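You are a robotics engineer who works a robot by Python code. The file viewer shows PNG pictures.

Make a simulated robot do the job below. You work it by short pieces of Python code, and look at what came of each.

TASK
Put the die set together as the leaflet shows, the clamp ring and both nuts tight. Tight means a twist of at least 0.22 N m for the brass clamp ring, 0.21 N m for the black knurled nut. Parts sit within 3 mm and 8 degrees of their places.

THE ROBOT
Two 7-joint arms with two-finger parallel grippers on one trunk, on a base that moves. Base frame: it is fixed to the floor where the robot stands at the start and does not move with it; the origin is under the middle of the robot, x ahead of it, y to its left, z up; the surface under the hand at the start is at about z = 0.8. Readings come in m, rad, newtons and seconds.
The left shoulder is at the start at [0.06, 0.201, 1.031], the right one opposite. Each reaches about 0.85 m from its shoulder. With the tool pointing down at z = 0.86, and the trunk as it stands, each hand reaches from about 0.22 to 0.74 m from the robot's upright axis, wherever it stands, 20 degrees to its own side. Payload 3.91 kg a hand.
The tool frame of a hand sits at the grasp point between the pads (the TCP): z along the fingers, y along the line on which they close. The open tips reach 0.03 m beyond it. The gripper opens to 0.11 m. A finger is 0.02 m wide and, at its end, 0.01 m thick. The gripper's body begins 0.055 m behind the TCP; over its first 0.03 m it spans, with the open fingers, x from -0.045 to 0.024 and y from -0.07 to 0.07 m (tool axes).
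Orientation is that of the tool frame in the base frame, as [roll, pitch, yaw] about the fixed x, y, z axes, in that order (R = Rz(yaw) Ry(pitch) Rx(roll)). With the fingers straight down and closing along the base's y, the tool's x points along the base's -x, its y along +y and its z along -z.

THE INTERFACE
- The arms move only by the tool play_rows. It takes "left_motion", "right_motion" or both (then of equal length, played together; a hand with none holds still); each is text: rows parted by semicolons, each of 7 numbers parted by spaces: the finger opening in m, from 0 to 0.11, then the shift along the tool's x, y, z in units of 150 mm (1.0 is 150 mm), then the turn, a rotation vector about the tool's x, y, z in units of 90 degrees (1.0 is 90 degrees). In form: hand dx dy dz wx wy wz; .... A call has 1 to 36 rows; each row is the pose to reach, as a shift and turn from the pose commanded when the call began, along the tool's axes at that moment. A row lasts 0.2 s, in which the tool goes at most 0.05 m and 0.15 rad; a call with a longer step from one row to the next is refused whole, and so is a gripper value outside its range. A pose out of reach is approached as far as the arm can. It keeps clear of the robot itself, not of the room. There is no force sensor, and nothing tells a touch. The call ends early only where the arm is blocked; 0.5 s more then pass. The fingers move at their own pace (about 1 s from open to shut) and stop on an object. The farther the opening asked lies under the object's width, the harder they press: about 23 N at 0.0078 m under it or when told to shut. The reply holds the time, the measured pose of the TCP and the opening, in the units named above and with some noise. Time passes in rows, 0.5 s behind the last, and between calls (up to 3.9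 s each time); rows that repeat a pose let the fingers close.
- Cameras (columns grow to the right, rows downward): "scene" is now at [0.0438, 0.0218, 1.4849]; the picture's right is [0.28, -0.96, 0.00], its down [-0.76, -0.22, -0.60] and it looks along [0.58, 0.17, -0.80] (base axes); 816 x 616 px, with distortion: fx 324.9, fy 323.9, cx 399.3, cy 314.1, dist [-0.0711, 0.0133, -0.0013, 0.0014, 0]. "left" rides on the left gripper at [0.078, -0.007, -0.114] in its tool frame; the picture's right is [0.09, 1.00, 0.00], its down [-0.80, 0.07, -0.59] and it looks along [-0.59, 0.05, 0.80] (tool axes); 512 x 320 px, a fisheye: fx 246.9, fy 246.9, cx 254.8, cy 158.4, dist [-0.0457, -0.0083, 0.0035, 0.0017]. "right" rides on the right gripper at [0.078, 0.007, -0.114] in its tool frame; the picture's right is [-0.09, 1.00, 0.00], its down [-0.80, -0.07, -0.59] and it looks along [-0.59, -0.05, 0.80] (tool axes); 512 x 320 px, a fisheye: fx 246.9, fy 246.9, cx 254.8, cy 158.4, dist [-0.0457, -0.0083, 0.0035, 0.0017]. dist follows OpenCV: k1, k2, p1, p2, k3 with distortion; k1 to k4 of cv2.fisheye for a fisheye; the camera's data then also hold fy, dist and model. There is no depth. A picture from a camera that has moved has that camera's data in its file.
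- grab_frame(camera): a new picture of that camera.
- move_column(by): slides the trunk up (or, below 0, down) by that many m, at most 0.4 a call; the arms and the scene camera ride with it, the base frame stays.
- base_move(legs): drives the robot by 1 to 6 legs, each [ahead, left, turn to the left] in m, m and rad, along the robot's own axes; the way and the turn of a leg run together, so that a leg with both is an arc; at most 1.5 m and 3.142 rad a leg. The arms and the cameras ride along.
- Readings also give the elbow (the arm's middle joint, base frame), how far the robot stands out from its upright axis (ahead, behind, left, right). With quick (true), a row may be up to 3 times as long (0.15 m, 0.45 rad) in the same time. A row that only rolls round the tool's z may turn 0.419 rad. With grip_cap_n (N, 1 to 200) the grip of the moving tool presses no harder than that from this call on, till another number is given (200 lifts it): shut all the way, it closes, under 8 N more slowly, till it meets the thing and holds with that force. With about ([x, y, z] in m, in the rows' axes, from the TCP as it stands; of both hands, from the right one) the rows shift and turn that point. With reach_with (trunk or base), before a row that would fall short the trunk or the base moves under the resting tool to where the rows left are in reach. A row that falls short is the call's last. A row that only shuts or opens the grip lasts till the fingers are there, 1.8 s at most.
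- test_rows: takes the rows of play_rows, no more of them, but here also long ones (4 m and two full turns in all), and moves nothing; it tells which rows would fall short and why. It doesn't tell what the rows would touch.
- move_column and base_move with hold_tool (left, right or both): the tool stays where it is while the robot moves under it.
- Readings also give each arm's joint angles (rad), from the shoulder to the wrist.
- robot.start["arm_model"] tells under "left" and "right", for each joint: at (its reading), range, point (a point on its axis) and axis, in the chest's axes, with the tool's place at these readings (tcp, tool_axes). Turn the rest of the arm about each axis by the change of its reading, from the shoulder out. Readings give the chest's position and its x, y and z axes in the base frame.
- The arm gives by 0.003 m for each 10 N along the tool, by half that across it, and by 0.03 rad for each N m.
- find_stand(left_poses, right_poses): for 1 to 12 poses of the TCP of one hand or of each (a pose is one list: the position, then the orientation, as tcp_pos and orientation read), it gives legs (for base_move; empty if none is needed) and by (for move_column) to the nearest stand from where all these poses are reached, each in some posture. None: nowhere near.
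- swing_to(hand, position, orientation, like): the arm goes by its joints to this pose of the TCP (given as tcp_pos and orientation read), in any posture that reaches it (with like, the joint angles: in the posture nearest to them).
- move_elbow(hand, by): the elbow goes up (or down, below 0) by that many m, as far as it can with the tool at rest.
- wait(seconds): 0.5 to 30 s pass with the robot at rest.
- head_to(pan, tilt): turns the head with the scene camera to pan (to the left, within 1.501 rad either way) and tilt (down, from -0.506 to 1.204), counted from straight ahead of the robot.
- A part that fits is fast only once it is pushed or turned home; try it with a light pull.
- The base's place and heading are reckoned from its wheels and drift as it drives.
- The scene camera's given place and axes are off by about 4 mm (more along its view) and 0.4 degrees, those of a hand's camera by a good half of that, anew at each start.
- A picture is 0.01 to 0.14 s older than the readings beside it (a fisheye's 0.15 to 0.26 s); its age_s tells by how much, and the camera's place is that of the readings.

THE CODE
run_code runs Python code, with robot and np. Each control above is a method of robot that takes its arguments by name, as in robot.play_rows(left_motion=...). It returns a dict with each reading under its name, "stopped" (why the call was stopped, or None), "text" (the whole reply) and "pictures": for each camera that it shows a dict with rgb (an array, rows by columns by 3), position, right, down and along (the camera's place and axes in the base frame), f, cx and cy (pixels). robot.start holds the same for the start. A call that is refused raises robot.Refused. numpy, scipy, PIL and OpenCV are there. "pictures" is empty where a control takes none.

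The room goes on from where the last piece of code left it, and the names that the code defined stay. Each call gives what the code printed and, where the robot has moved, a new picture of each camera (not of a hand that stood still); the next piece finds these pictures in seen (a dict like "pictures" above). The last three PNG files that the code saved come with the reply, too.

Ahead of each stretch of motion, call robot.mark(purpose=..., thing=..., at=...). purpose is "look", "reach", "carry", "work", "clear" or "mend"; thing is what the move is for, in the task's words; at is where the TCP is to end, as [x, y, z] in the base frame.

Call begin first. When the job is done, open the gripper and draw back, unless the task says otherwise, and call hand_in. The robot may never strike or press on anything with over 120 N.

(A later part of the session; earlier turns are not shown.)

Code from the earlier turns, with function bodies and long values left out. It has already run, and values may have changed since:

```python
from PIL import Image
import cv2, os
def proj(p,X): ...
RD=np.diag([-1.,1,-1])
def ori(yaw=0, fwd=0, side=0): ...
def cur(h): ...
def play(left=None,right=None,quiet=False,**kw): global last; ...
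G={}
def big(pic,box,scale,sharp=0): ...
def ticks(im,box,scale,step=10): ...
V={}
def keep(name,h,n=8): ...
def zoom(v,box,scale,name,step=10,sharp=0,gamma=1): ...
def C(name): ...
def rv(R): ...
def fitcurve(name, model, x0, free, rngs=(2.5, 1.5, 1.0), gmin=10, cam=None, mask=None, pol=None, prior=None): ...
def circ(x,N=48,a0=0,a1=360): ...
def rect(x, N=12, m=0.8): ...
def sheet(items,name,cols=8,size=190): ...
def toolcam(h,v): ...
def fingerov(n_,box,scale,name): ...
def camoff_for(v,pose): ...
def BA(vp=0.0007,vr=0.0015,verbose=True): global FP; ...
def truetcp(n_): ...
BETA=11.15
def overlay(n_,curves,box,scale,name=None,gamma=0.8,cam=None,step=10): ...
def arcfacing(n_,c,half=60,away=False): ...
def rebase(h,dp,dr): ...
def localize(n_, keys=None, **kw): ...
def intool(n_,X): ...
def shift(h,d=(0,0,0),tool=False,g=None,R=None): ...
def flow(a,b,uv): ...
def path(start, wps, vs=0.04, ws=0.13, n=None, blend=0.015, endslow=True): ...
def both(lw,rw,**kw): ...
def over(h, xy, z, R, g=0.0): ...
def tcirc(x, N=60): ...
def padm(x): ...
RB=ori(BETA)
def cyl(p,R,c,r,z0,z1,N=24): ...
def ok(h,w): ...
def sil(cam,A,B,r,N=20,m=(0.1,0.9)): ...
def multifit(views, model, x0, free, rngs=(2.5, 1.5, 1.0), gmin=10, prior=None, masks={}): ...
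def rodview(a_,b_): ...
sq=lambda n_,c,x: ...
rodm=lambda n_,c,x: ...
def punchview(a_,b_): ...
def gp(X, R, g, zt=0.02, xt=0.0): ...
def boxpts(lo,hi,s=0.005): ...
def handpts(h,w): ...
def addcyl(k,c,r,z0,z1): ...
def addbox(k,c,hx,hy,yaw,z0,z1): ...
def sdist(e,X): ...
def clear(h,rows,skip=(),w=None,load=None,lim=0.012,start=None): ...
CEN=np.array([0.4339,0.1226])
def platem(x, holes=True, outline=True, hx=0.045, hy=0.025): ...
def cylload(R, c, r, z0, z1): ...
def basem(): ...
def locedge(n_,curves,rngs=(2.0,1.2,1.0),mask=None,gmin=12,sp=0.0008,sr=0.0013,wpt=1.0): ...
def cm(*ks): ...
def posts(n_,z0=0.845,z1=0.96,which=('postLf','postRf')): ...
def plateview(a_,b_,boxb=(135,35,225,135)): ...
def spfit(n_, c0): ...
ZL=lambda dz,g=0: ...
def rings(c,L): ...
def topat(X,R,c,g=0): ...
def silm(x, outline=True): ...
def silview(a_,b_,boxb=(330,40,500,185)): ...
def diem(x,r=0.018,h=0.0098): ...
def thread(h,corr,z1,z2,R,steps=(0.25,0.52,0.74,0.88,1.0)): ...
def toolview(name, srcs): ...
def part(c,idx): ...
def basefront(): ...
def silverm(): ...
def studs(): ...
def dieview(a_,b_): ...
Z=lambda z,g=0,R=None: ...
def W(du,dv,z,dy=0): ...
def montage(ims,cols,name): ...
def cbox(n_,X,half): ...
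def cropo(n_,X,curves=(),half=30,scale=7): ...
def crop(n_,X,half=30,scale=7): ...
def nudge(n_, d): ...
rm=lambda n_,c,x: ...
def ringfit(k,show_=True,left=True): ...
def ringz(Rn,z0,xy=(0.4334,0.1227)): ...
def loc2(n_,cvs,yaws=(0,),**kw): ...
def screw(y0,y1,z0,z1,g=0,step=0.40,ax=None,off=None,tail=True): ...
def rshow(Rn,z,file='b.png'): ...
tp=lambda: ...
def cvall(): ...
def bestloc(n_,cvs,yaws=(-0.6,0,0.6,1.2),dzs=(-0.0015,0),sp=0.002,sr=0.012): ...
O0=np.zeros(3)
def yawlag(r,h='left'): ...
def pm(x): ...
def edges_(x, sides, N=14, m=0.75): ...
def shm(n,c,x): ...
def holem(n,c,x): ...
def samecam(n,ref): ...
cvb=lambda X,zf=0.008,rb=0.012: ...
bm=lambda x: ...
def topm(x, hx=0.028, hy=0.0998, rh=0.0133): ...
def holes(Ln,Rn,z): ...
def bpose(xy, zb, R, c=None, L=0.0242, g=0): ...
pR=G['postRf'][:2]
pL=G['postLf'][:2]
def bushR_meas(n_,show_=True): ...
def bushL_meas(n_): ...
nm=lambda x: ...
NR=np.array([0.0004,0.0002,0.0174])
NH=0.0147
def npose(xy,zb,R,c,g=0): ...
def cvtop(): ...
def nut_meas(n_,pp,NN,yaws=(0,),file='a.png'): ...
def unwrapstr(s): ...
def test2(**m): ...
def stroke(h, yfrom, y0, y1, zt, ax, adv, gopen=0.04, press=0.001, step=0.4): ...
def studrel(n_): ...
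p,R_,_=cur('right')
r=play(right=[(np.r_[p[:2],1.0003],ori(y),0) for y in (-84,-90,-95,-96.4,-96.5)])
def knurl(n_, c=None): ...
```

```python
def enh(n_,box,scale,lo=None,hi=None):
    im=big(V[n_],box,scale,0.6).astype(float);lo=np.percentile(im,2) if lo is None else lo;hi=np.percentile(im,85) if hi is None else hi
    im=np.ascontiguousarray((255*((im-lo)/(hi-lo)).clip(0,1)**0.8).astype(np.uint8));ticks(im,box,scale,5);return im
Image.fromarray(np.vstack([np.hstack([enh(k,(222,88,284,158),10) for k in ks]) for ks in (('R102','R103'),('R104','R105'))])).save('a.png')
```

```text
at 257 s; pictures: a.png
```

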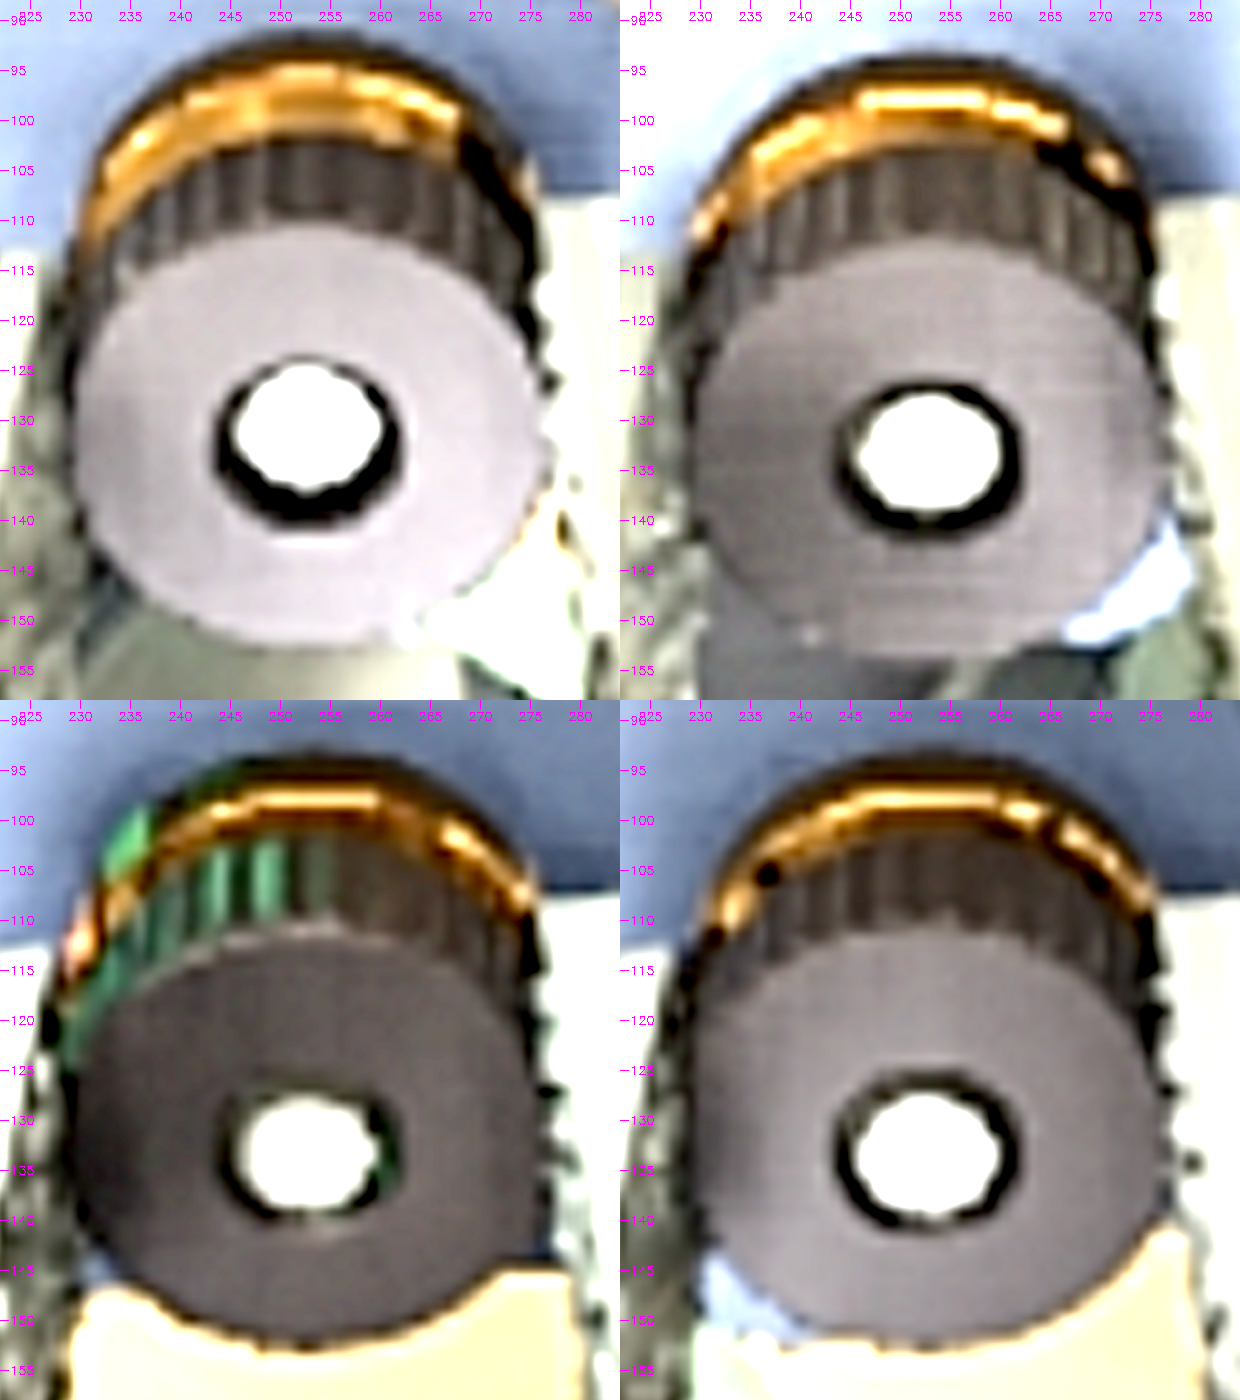

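```python
AR=pR+[0.0001,0.0003]
r=play(right=screw(-96.5,-150,1.0003,1.0001,ax=AR,off=O0));print('lag',yawlag(r,'right'))
keep('R106','right')
r=stroke('right',-150,212,11,1.0004,AR,0.0008,press=0.0002)
keep('R107','right');print('lag',yawlag(r,'right'))
Image.fromarray(np.hstack([enh(k,(222,88,284,158),8) for k in ('R105','R106','R107')])).save('a.png')
```

```text
right t=258.5 pos [0.4486 0.0523 1.0006] err mm [0.7 0.  0.5] rot err deg [-0.29 -0.03 -0.26] w 0.0303 q [-1.2   0.96 -0.96  1.42  0.44  1.26  2.89]
lag -0.2632267420740631
right clearances: {}
every row is in reach
right t=266.4 pos [0.4494 0.0529 0.9983] err mm [ 1.5  0.6 -1.1] rot err deg [ 0.04 -0.05 -0.31] w 0.0303 q [-0.84  0.76 -0.3   1.42 -0.08  1.18  0.45]
lag -0.30901144808593434
at 266 s; pictures: scene, right, a.png
```

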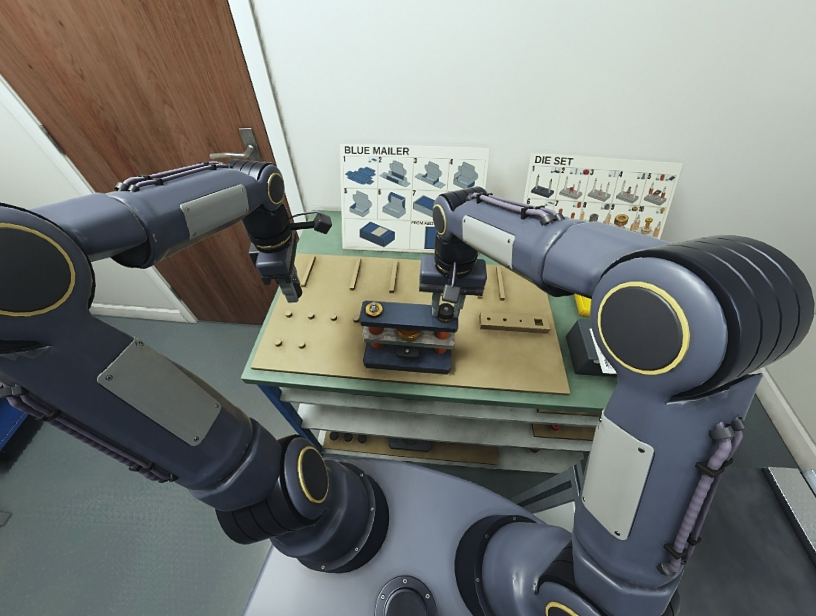

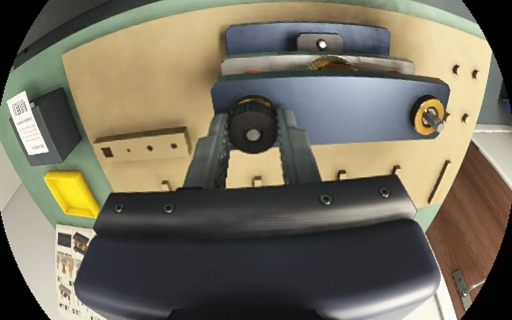

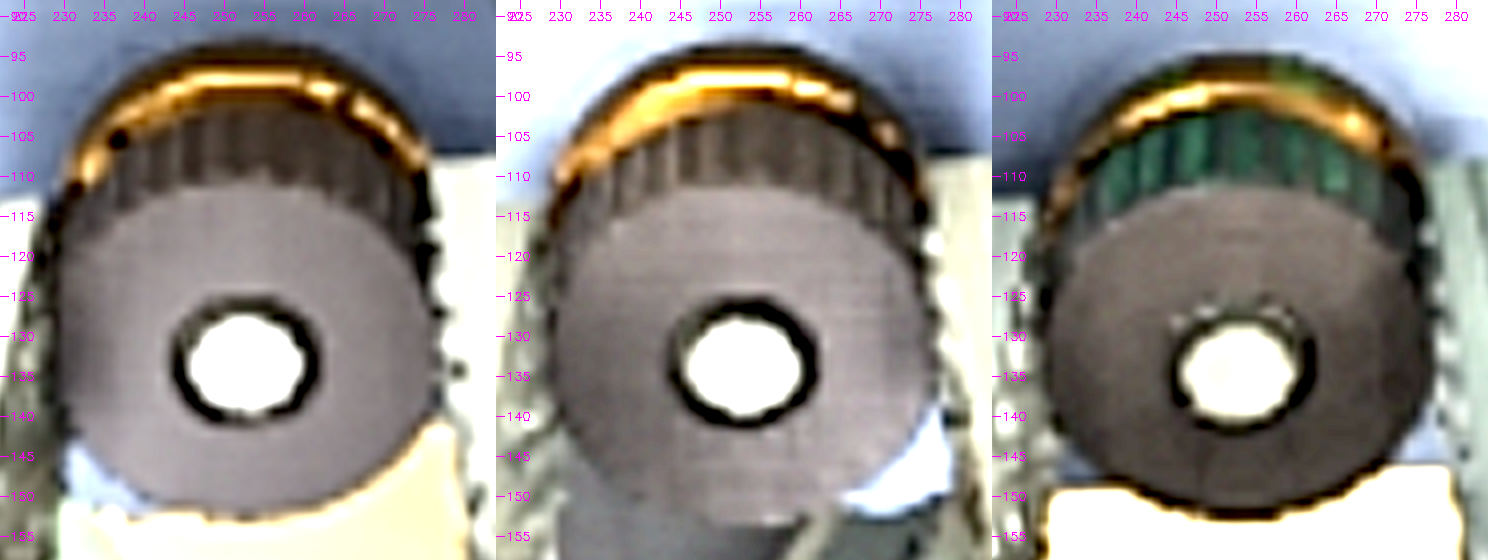

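```python
yy=11;k=107;ks=['R107']
for y1,z in ((-70,0.9993),(-150,0.999)):
    r=play(right=screw(yy,y1,cur('right')[0][2],z,ax=AR,off=O0,step=0.36));yy=y1;k+=1
    keep('R%d'%k,'right');ks.append('R%d'%k);print('lag',yawlag(r,'right'))
    if yawlag(r,'right')>0.2: break
Image.fromarray(np.hstack([enh(k_,(222,88,284,158),8) for k_ in ks])).save('a.png')
```

```text
right t=267.8 pos [0.449  0.0524 0.998 ] err mm [ 1.1  0.1 -1.3] rot err deg [-0.06 -0.18 -0.11] w 0.0303 q [-1.04  0.83 -0.63  1.42  0.16  1.19  1.69]
lag -0.10654625046914959
right t=269.2 pos [0.447  0.0525 0.9979] err mm [-0.9  0.2 -1.1] rot err deg [-0.06  0.17  0.08] w 0.0303 q [-1.2   0.96 -0.97  1.42  0.45  1.26  2.88]
lag 0.08023324698101217
at 269 s; pictures: scene, right, a.png
```

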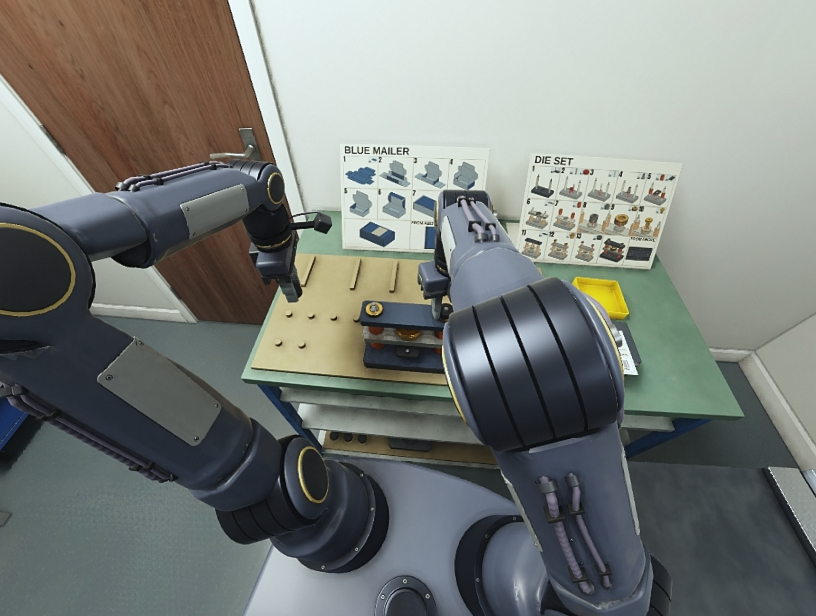

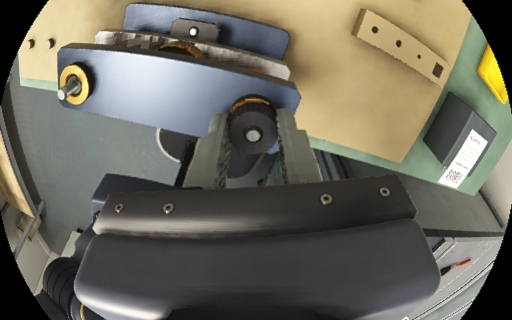

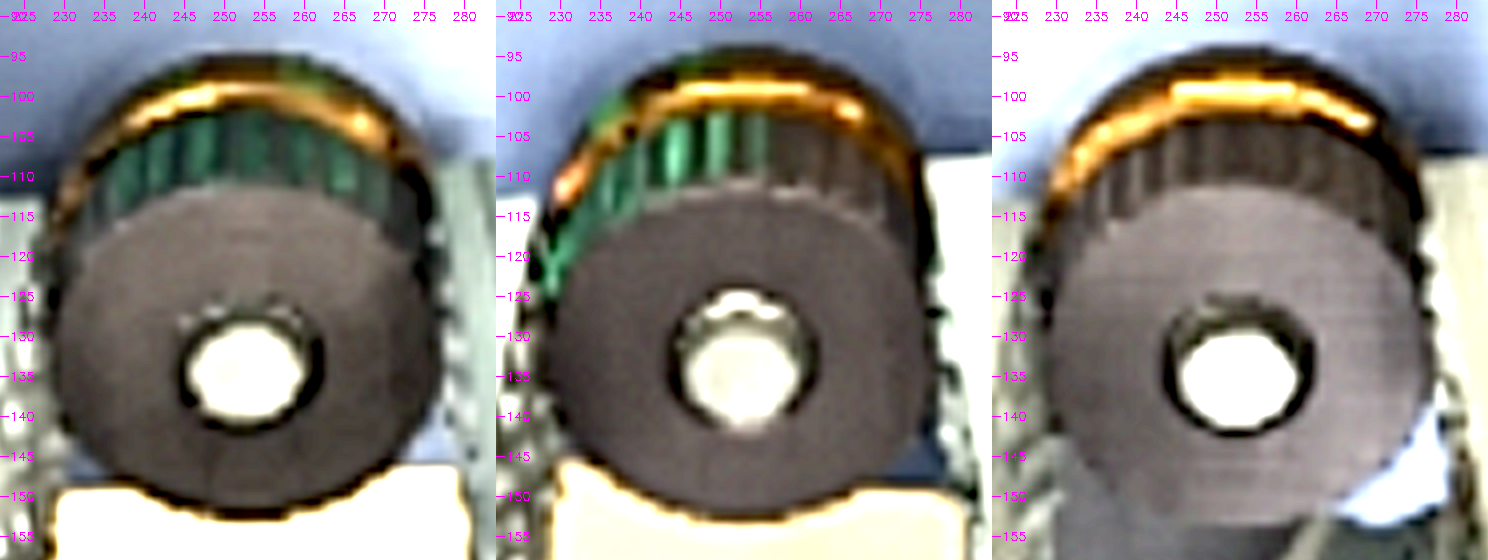

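```python
r=stroke('right',-150,100,24,0.9992,AR,0.0002,press=0.0002,step=0.3)
keep('R110','right');print('lag',yawlag(r,'right'))
p,R_,_=cur('right')
r=play(right=[(p,ori(y),0) for y in (22,20.2,20)]);keep('R111','right');print('lag',yawlag(r,'right'))
def knurl2(ks,N=29):
    toolview('T',[ks[0]]);x=fitcurve('T',nm,[0,0,-0.018],[0,1],gmin=4,rngs=(2.5,1.5,1))['x'];cam=C('T')
    a=np.radians(np.arange(125,235,0.5));zs=np.linspace(0.0,0.016,40);ims=[];gs=[]
    for n_ in ks:
        out=[]
        for z in zs:
            uv=proj(cam,np.c_[x[0]+0.0152*np.cos(a),x[1]+0.0152*np.sin(a),np.full(len(a),x[2]-z)]).astype(np.float32)
            out.append(cv2.remap(V[n_]['rgb'].astype(np.float32),uv[None,:,0].copy(),uv[None,:,1].copy(),cv2.INTER_CUBIC)[0])
        im=np.array(out);g=im[8:28].mean((0,2));g=g-cv2.GaussianBlur(g[None],(0,0),14)[0];c=np.sum(g*np.hanning(len(g))*np.exp(-1j*N*a));gs.append(c)
        ims.append(cv2.resize((255*(im.clip(0,255)/255)**0.6).astype(np.uint8),None,fx=5,fy=3,interpolation=cv2.INTER_CUBIC))
    print('knurl shift deg',[round(float(np.degrees(-np.angle(b_/a_)/N)),2) for a_,b_ in zip(gs[:-1],gs[1:])],'amp',[round(abs(c)) for c in gs])
    return np.vstack(ims)
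Image.fromarray(knurl2(['R110','R111'])).save('b.png')
Image.fromarray(np.hstack([enh(k_,(222,88,284,158),8) for k_ in ('R107','R110','R111')])).save('a.png')
```

```text
right clearances: {}
every row is in reach
right t=275.5 pos [0.448  0.0525 0.9986] err mm [ 0.1  0.2 -0.2] rot err deg [-0.15  0.12  0.56] w 0.0302 q [-0.81  0.75 -0.24  1.42 -0.13  1.19  0.24]
lag 0.5566865244440726
right t=276.3 pos [0.4475 0.0524 0.9986] err mm [-0.4  0.1 -0.2] rot err deg [0.03 0.01 0.6 ] w 0.0303 q [-0.82  0.75 -0.26  1.43 -0.12  1.19  0.3 ]
lag 0.6031413769510536
knurl shift deg [5.76] amp [134, 112]
at 276 s; pictures: scene, right, b.png, a.png
```

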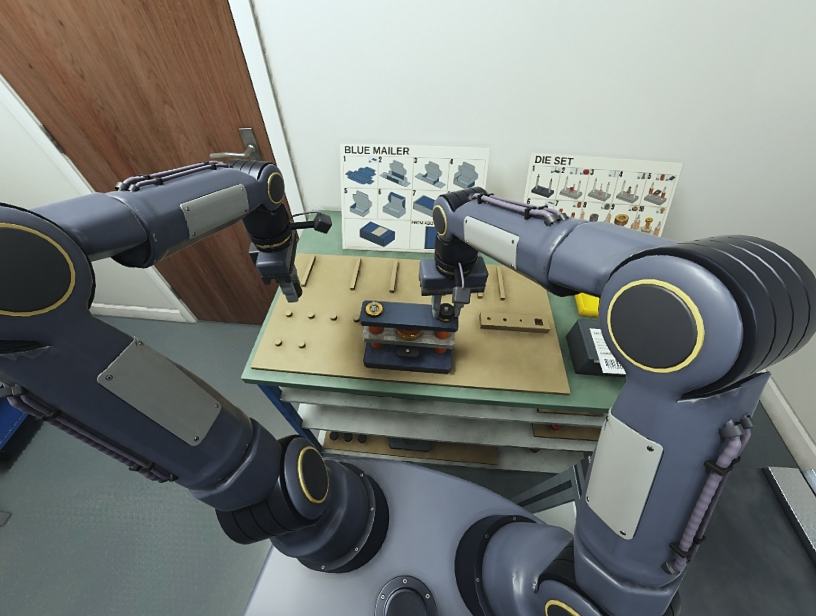

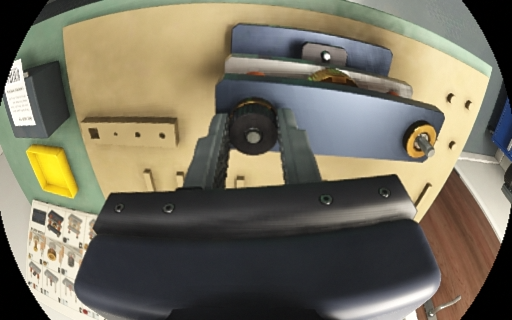

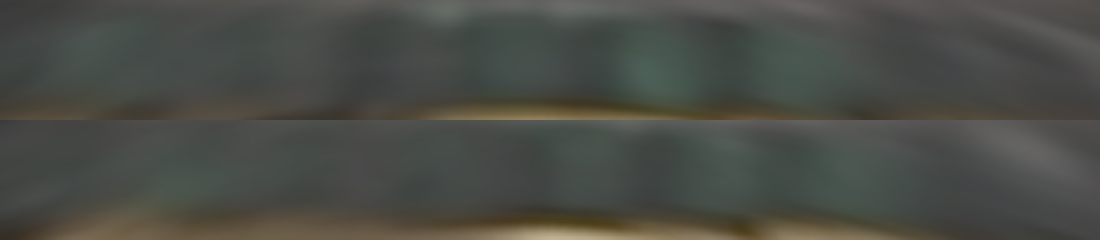

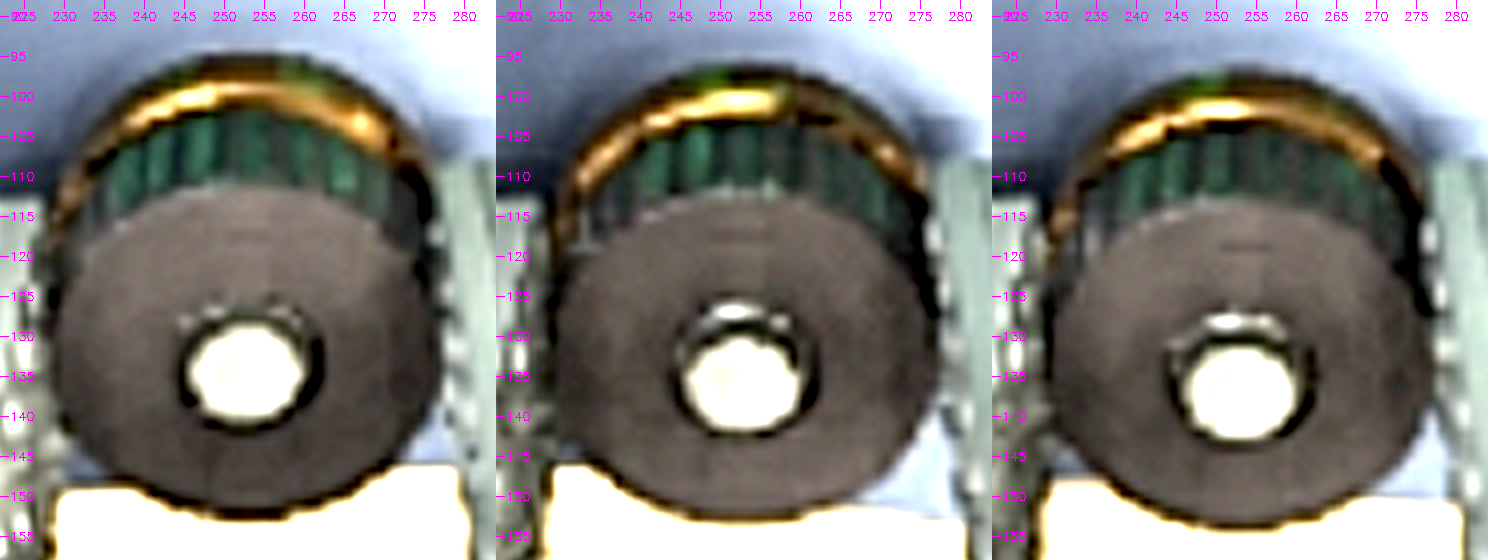

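```python
addcyl('nR',pR,0.015,0.966,0.981)
toolview('T',['L102']);f=fitcurve('T',nm,[0,0,-0.0183],[0,1],gmin=4,rngs=(2.5,1.5,1));print(f['x'],f['inl'])
NL=np.array([-f['x'][0],f['x'][1],0.0183]);R138=ori(138)
p,R_,_=cur('right')
rw=[(p+[0,0,0.03],R_,0.05),(np.array([0.45,-0.02,1.045]),ori(15),0.06),(np.array([0.44,-0.17,1.04]),RB,0.08)]
ra=path((p,R_,0.044),rw,vs=0.04,blend=0.012)
lw=[npose(pL+[-0.012,0.06],0.999,ori(128),NL),npose(pL+[-0.001,0.004],0.997,R138,NL),npose(pL,0.9898,R138,NL)]
la=path(cur('left'),lw,vs=0.03,blend=0.008);la[-1]=npose(pL,0.9898,R138,NL);la=[cur('left')]*2+la+[npose(pL,0.9895,R138,NL)];n=max(len(la),len(ra));ra=path((p,R_,0.044),rw,n=n,blend=0.012)
print(n,len(la),[round(float(np.linalg.norm((a[0]-c[0])[:2])),2) for a,c in zip(la,ra)])
clear('right',ra,start=(p,R_,0.044));clear('left',la,w=0.03,load=cylload(RD,NL,0.015,-NH,0));test2(left=la,right=ra)
robot.mark(purpose='clear',thing='right nut',at=[0.44,-0.17,1.04])
r=play(right=[(p,R_,0.044)]);print('lag after letting go',yawlag(r,'right'));keep('R112','right')
robot.mark(purpose='carry',thing='black knurled nut for the left post',at=[float(pL[0]),float(pL[1]),1.006])
r=play(left=la,right=ra);keep('L113','left');keep('R113','right');print({k:v for k,v in r.items() if 'allow' in k})
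def cvtopL(): return [basem(),rect([*CEN,0.9578,0.028,0.0998,np.radians(BETA)],30,0.8),circ([*pL,0.983,0.004],24),circ([*pR,0.983,0.004],24),circ([*pL,0.9665,0.0166],32),circ([*pR,0.9807,0.015],32),circ([*G['dowF'][:2],0.87,0.0035],12),circ([*G['dowN'][:2],0.87,0.0035],12)]
cvtop=cvtopL
nut_meas('L113',pL,NL,yaws=(0,-0.4));overlay('L113',[c[0] for c in cvtop()],(150,0,400,170),5,'b.png');
```

```text
[-0.0002 -0.     -0.0183] 0.42592592592592593
10 10 [0.3, 0.32, 0.33, 0.33, 0.33, 0.33, 0.33, 0.34, 0.36, 0.36]
right clearances: {('bR', 'finger'): (np.float64(9.4), [0.448, 0.052, 1.004]), ('nR', 'finger'): (np.float64(8.3), [0.448, 0.052, 1.004])}
left clearances: {('postLs', 'load'): (np.float64(11.6), [0.42, 0.193, 1.022])}
every row is in reach
right t=277.3 pos [0.4481 0.0521 0.999 ] err mm [ 0.2 -0.2  0.2] rot err deg [0.01 0.07 0.03] w 0.0444 q [-0.82  0.75 -0.26  1.42 -0.12  1.19  0.31]
lag after letting go 0.030166617800703052
left t=280.3 pos [0.4196 0.1939 1.0239] err mm [-0.2  0.5  1.4] rot err deg [-0.08  0.22 -0.23] w 0.0303 q [ 0.2   0.29  0.49  1.78 -0.5   1.25  2.88]
right t=280.3 pos [ 0.4399 -0.1693  1.0397] err mm [-0.1  0.7 -0.3] rot err deg [0.03 0.01 0.11] w 0.0795 q [-0.58  0.35 -0.4   1.67 -0.22  1.23  0.09]
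{"left joints allow a turn about the tool's z of": [6.283, -0.175], "right joints allow a turn about the tool's z of": [4.014, -3.316]}
L113 edges 93/416 true [0.4183 0.1925 1.025 ] true-cmd mm [-1.44 -0.9   2.47] deg [-0.29 -0.09 -0.09]
nut [0.419  0.1922 1.0067] 0.52 [ 0.0005 -0.0003  0.0183] [-0.9961 -1.0081]
at 280 s; pictures: scene, right, left, a.png, b.png
```

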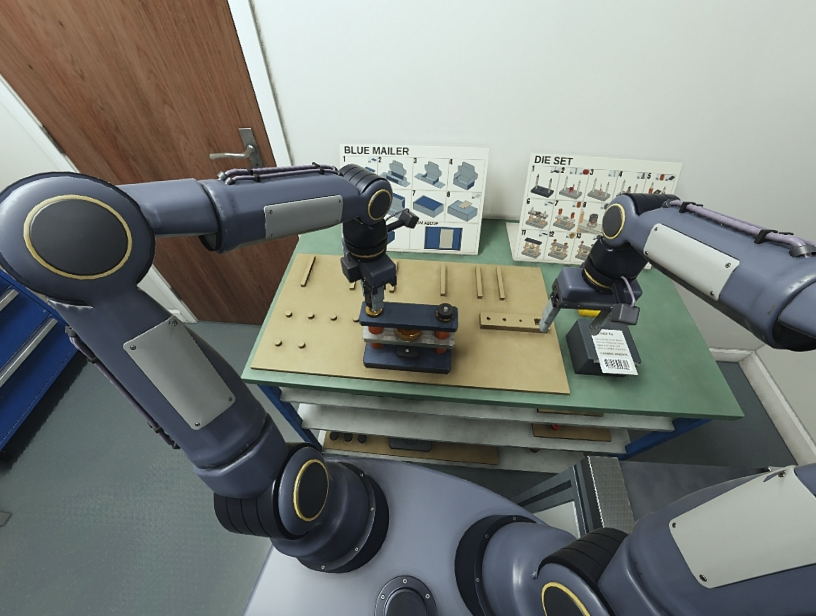

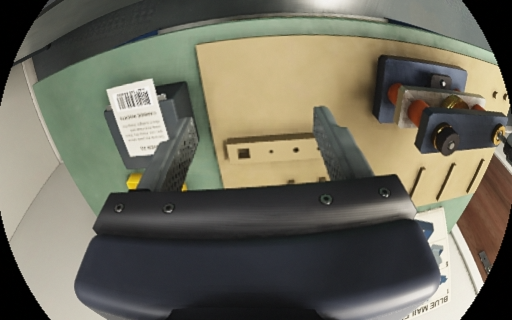

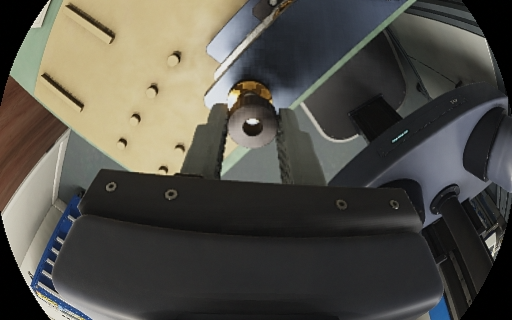

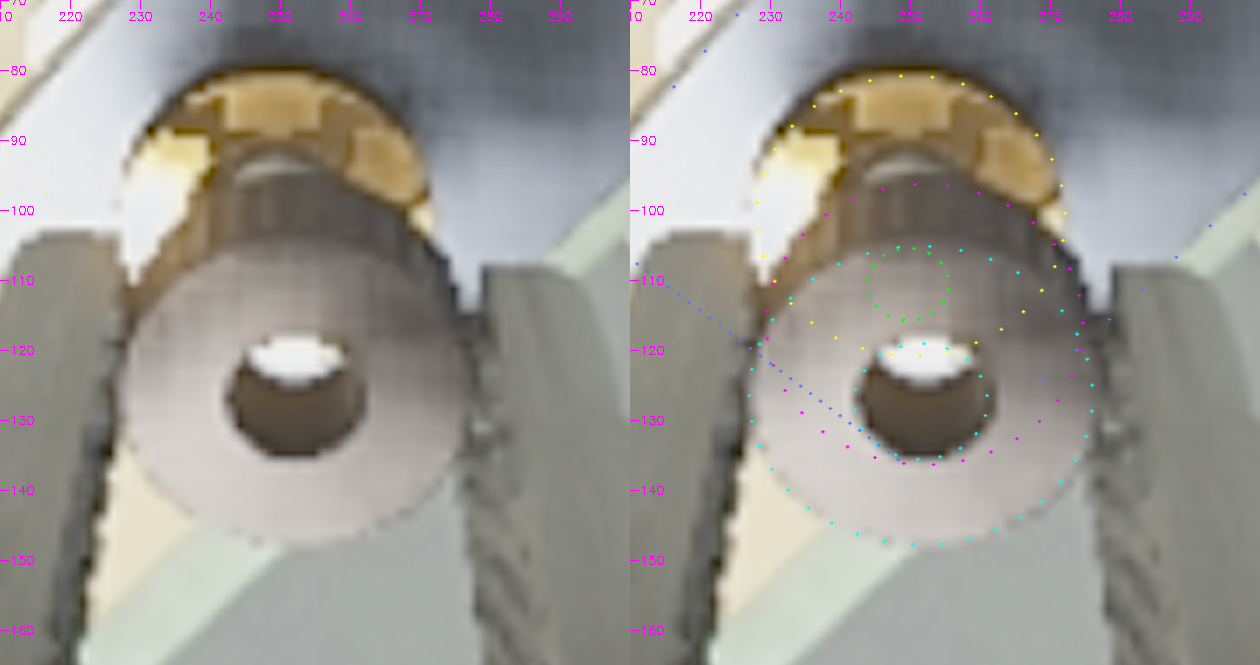

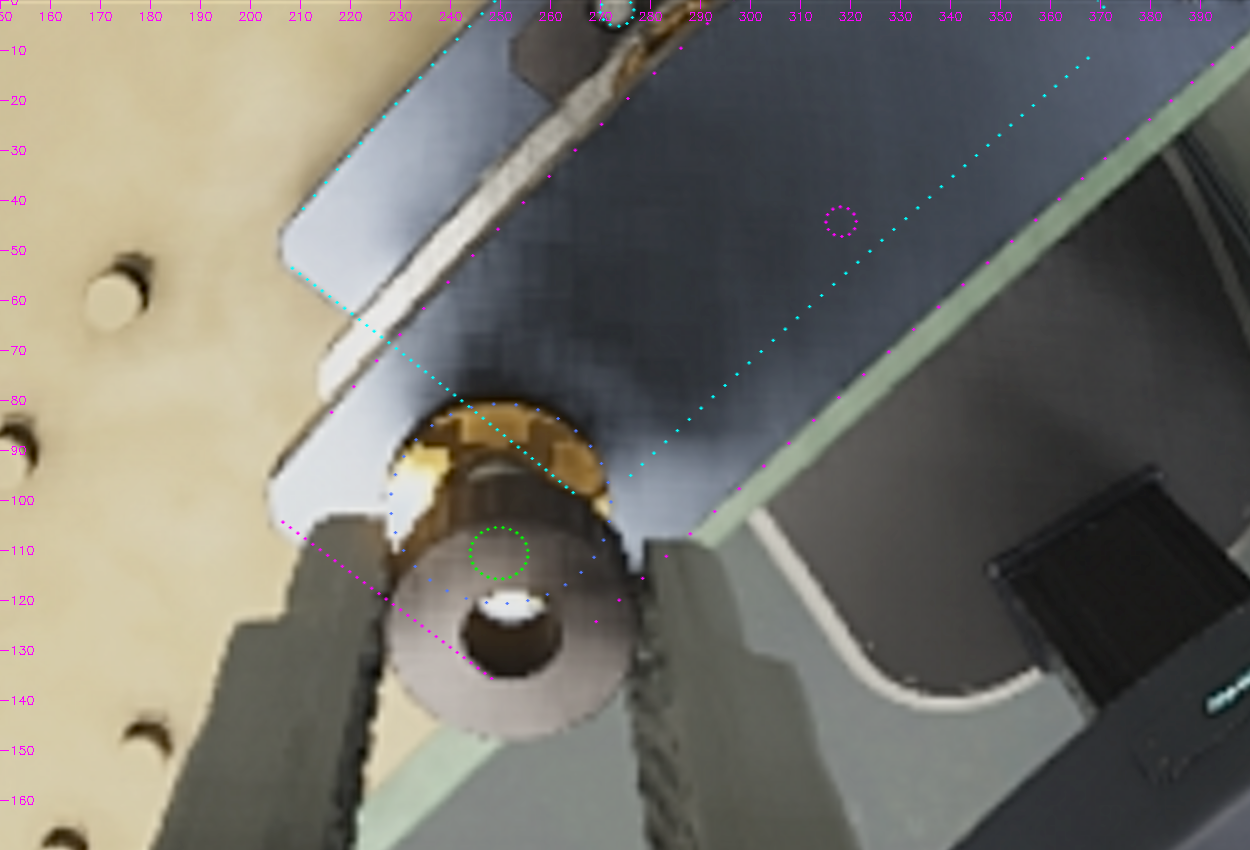

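```python
NL=np.array([0.0003,0.0,0.0183]);p,R_,_=cur('left');q=p[:2]+[0.0009,0.0009]
r=play(left=[(np.r_[q,p[2]-d],R_,0) for d in (0.002,0.004,0.005,0.0051)]);keep('L114','left');keep('R114','right')
nut_meas('L114',pL,NL,yaws=(0,-0.4))
p,Rt=truetcp('L114');print('by grip',((p+Rt@NL)[:2]-pL)*1e3)
fb=fitcurve('L114',lambda x:circ(x,24,-42-75,-42+75),[*pL,0.9665,0.0166],[0,1]);print('bush',(fb['x'][:2]-pL)*1e3,fb['inl'])
keep('S114','scene');zoom(V['S114'],(355,280,400,325),14,'b.png',gamma=0.6,sharp=0.5)
```

```text
left t=281.2 pos [0.4206 0.1932 1.0194] err mm [-0.1 -1.1  2. ] rot err deg [-0.08  0.22 -0.23] w 0.0303 q [ 0.2   0.3   0.48  1.79 -0.5   1.24  2.88]
L114 edges 85/416 true [0.4195 0.1934 1.0203] true-cmd mm [-1.15 -0.91  2.87] deg [-0.15  0.04 -0.22]
nut [0.4201 0.1933 1.002 ] 0.57 [ 0.0004 -0.0004  0.0183] [0.0785 0.0791]
by grip [-0.2349 -0.1375]
bush [0.4341 0.1526] 0.5833333333333334
at 281 s; pictures: scene, left, a.png, b.png
```

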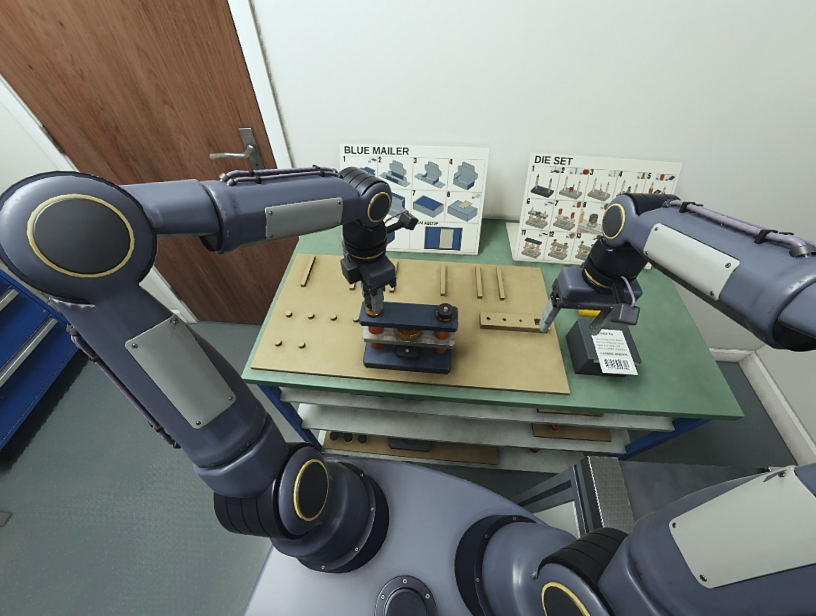

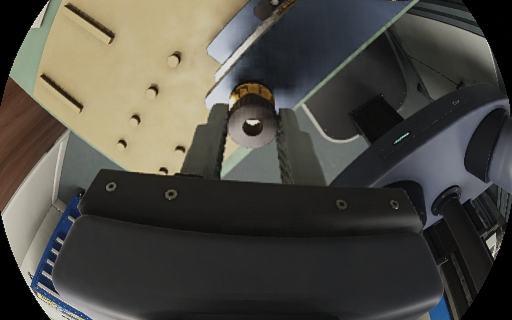

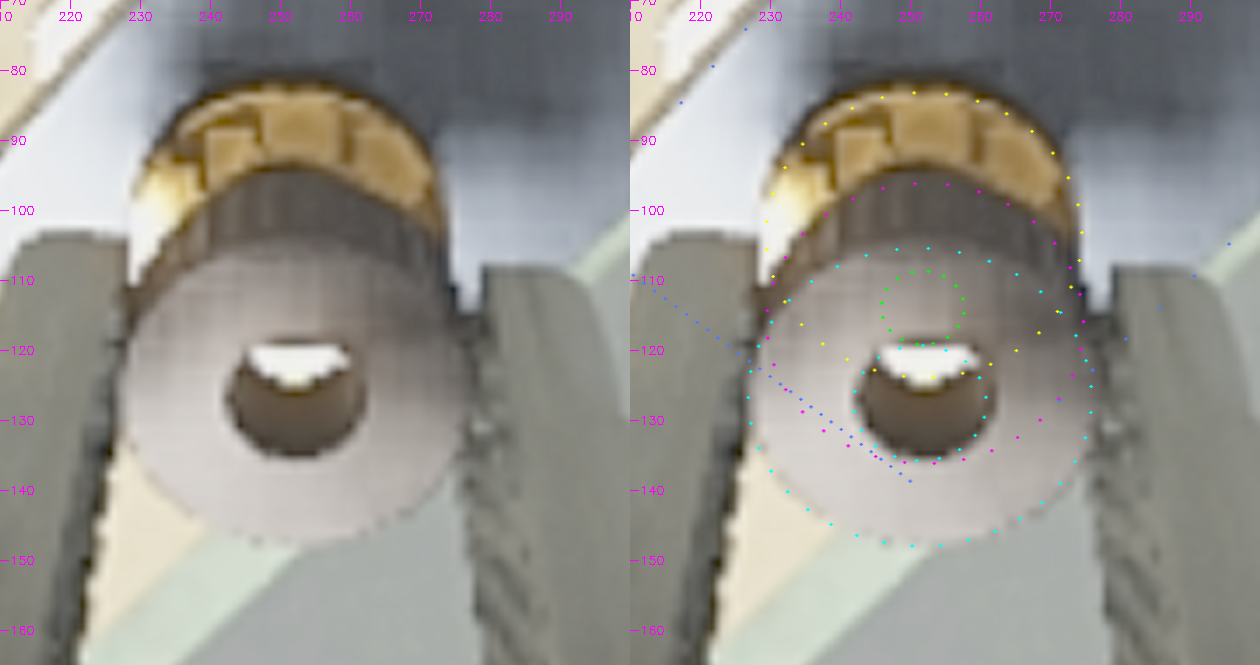

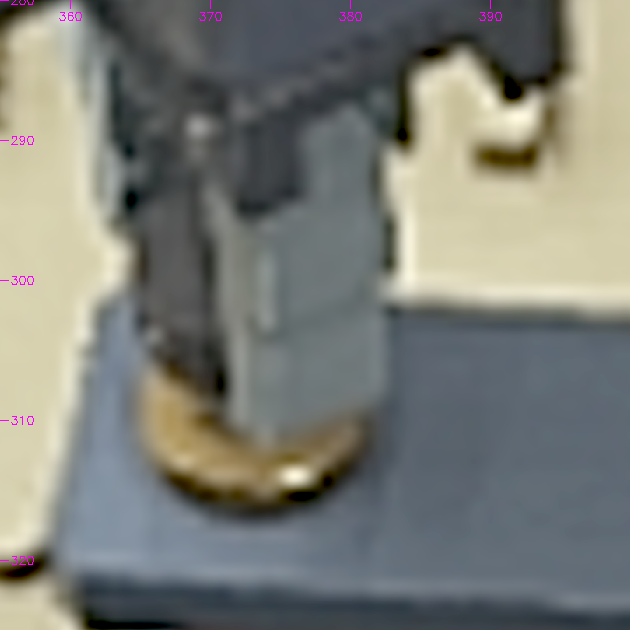

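```python
p,R_,_=cur('left');q=p[:2]+[0.0001,0.0001]
r=play(left=[(np.r_[q,p[2]-d],R_,0) for d in (0.002,0.0045,0.0065,0.008)])
if r['left_tcp_pos'][2]-cur('left')[0][2]<0.003:
    r=play(left=[(np.r_[q,p[2]-d],R_,0) for d in (0.010,0.0125,0.0142,0.0145)])
keep('L115','left');nut_meas('L115',pL,NL,yaws=(0,-0.4))
```

```text
left t=282.3 pos [0.4201 0.1943 1.0111] err mm [-0.7 -0.1  1.7] rot err deg [-0.08  0.22 -0.23] w 0.0303 q [ 0.2   0.31  0.48  1.8  -0.51  1.21  2.89]
left t=283.1 pos [0.4208 0.194  1.0071] err mm [ 0.  -0.4  4.2] rot err deg [-0.07  0.06 -0.23] w 0.0303 q [ 0.2   0.32  0.48  1.81 -0.52  1.2   2.89]
L115 edges 76/416 true [0.4195 0.1937 1.0057] true-cmd mm [-1.32 -0.71  2.78] deg [ 0.1  -0.05 -0.49]
nut [0.4201 0.1935 0.9874] 0.5 [ 0.0006 -0.0003  0.0183] [0.1056 0.2772]
at 283 s; pictures: scene, left, a.png
```

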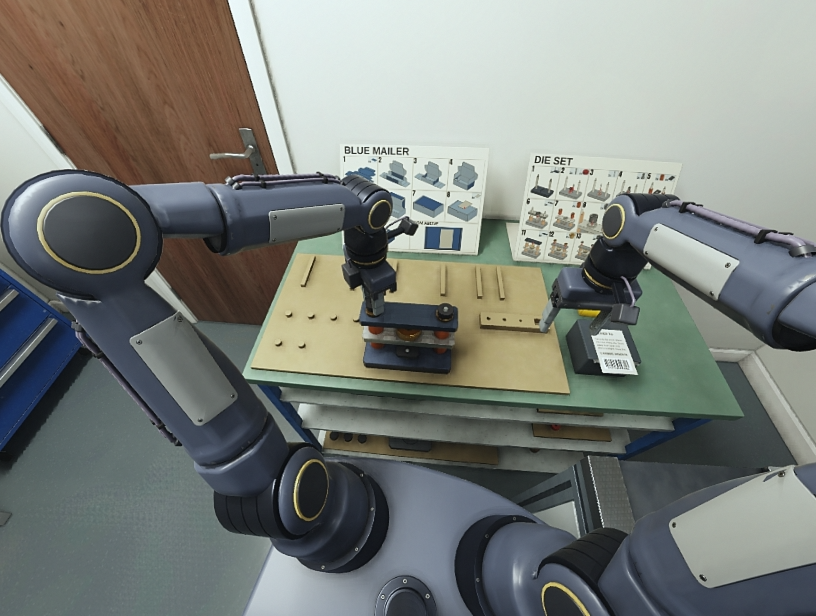

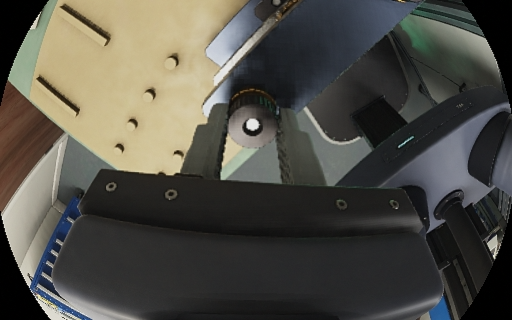

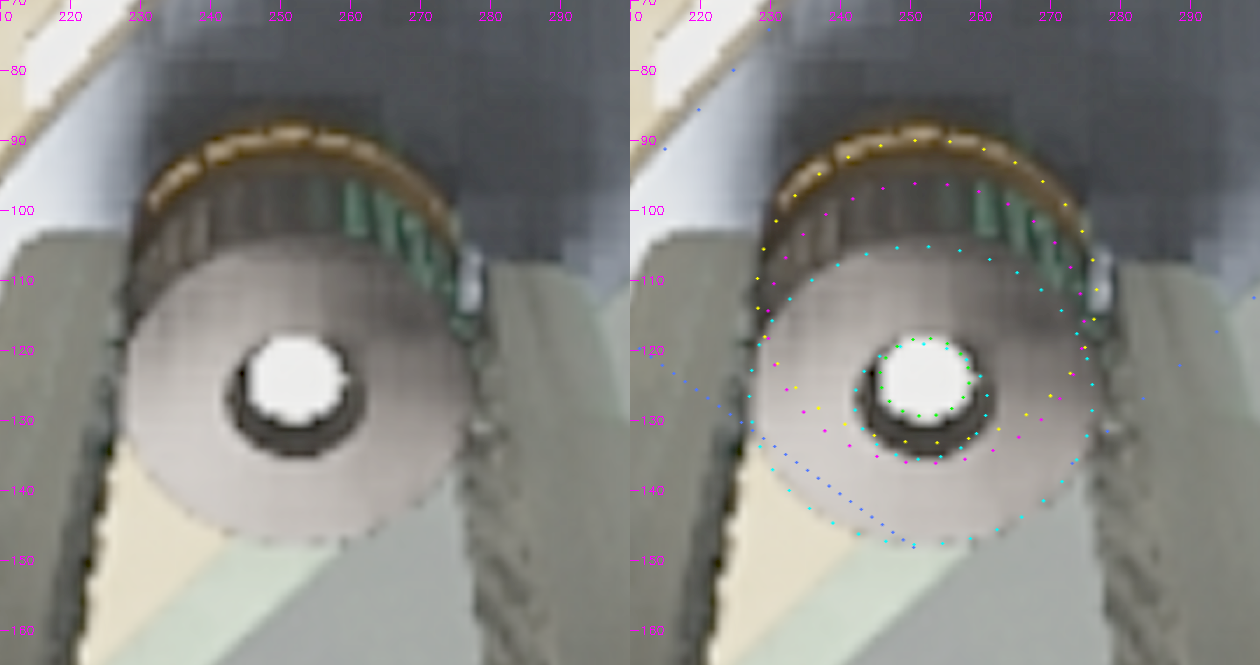

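```python
AL=pL+[0.0003,0.0002];p,R_,_=cur('left')
rows=screw(138,-206,p[2]+0.0004,p[2]-0.0004,ax=AL,off=np.array([0.0003,0,0]))
clear('left',rows,w=0.03,lim=0.02);test2(left=rows)
robot.mark(purpose='work',thing='black knurled nut on the left post',at=[float(pL[0]),float(pL[1]),0.999])
r=play(left=rows);keep('L116','left');print('lag',yawlag(r),{k:v for k,v in r.items() if 'left joints allow' in k})
nut_meas('L116',pL,NL,yaws=(0,0.7,1.4),file='b.png')
Image.fromarray(np.hstack([enh(k_,(222,83,284,153),8) for k_ in ('L115','L116')])).save('a.png')
```

```text
left clearances: {('postL', 'finger'): (np.float64(9.5), [0.421, 0.194, 1.003]), ('postLs', 'finger'): (np.float64(10.3), [0.421, 0.194, 1.003]), ('topP', 'finger'): (np.float64(15.0), [0.42, 0.194, 1.002]), ('bL', 'finger'): (np.float64(6.0), [0.42, 0.194, 1.002])}
every row is in reach
left t=286.8 pos [0.4204 0.1947 1.0046] err mm [0.4 1.1 2.1] rot err deg [-0.07 -0.22  0.1 ] w 0.0303 q [ 0.79  0.87  1.56  1.82 -1.09  1.69 -2.62]
lag 0.1023754337808294 {"left joints allow a turn about the tool's z of": [0.349, -6.109]}
L116 edges 99/416 true [0.4202 0.1931 1.0056] true-cmd mm [ 0.22 -0.49  3.05] deg [ 0.46 -0.23  1.5 ]
nut [0.4205 0.1929 0.9873] 0.41 [0.0003 0.0002 0.0183] [ 0.5509 -0.3005]
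at 287 s; pictures: scene, left, b.png, a.png
```

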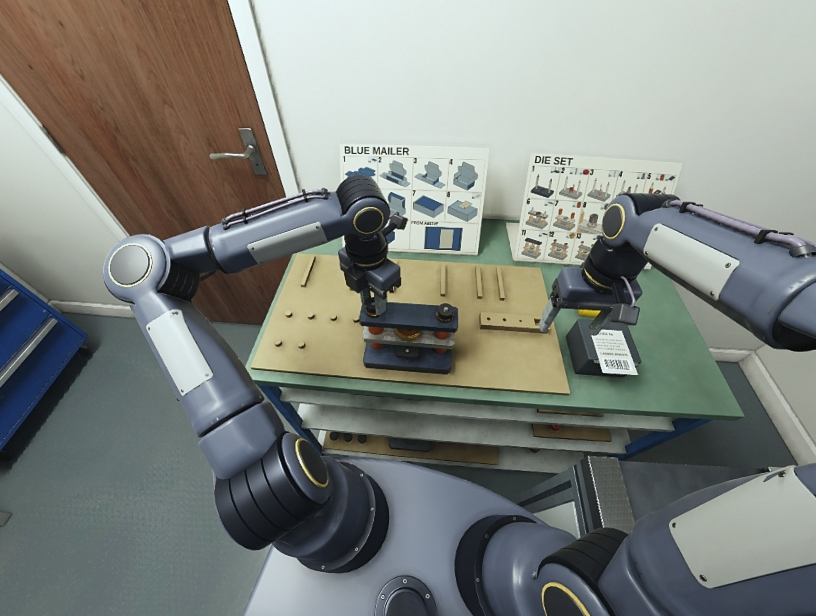

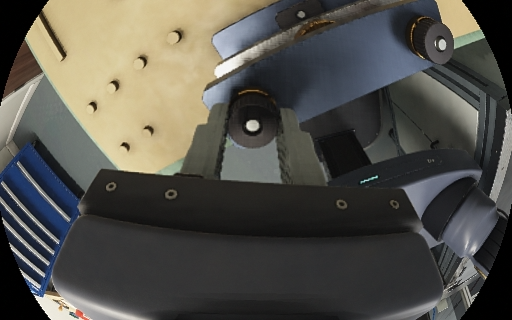

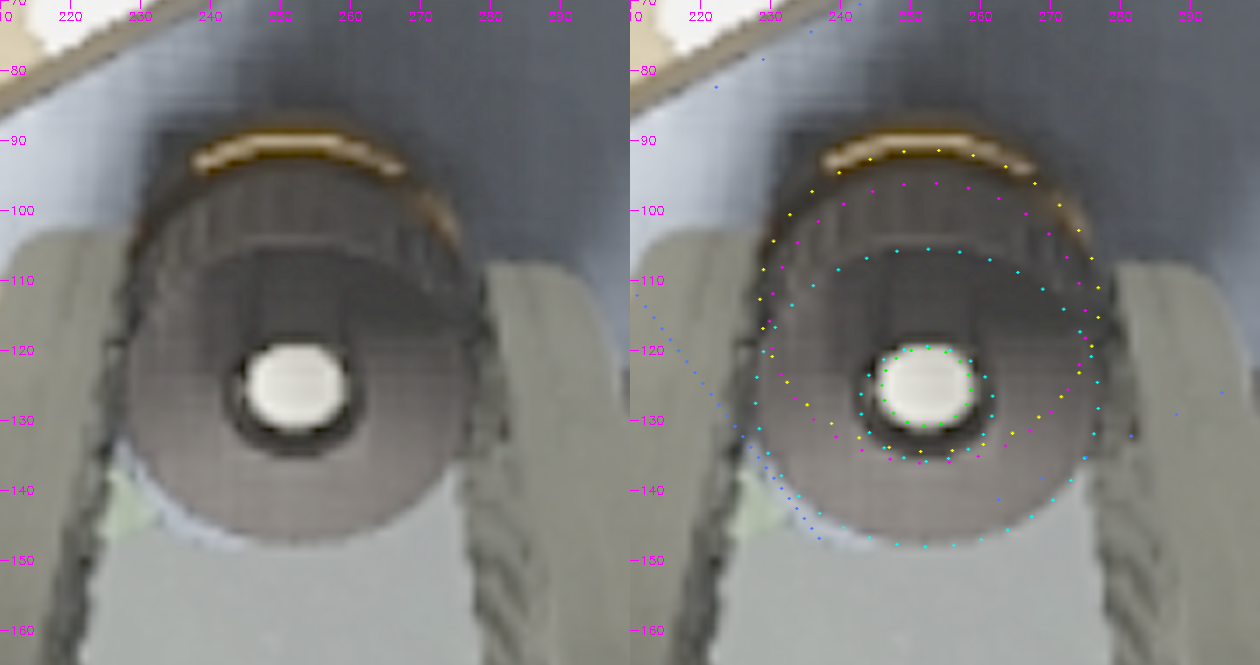

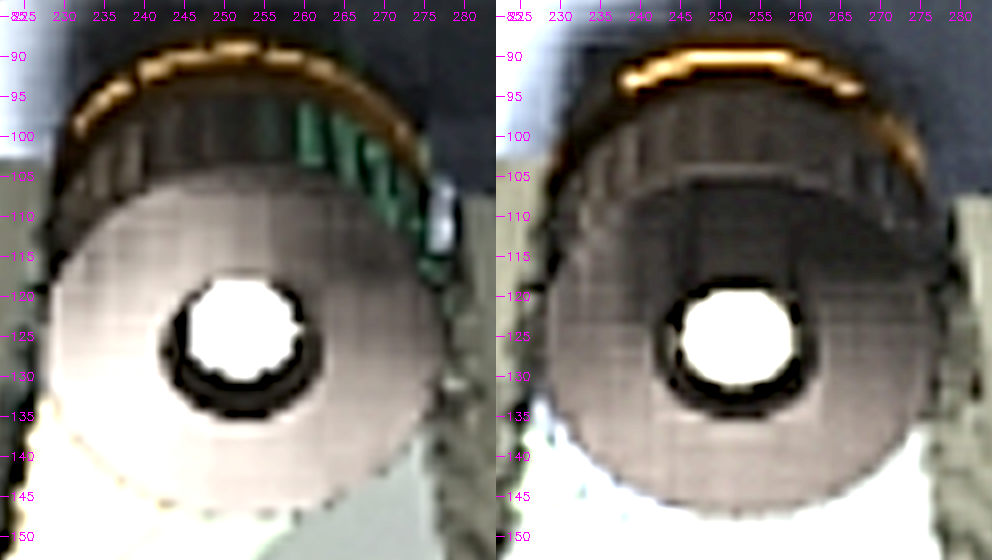

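```python
ks=['L116'];yf=-206
for k,zt in ((117,1.0030),(118,1.0016)):
    r=stroke('left',yf,136,-212,zt,AL,0.0014,press=0.0003);yf=-212
    keep('L%d'%k,'left');ks.append('L%d'%k);print('lag',yawlag(r))
    if yawlag(r)>0.4 or abs(r['left_tcp_pos'][2]-cur('left')[0][2])>0.004: break
Image.fromarray(np.hstack([enh(k_,(222,83,284,153),8) for k_ in ks])).save('a.png')
```

```text
left clearances: {}
every row is in reach
left t=295.6 pos [0.4201 0.1943 1.002 ] err mm [-0.2  0.9  0.7] rot err deg [-0.03 -0.12 -0.03] w 0.0301 q [ 0.79  0.89  1.57  1.82 -1.1   1.7  -2.73]
lag -0.028306780987182204
left clearances: {}
every row is in reach
left t=304.9 pos [0.4217 0.1937 1.0006] err mm [1.4 0.3 0.7] rot err deg [-0.17 -0.1  -0.14] w 0.0302 q [ 0.79  0.89  1.56  1.82 -1.1   1.7  -2.73]
lag -0.14306904792051917
at 305 s; pictures: scene, left, a.png
```

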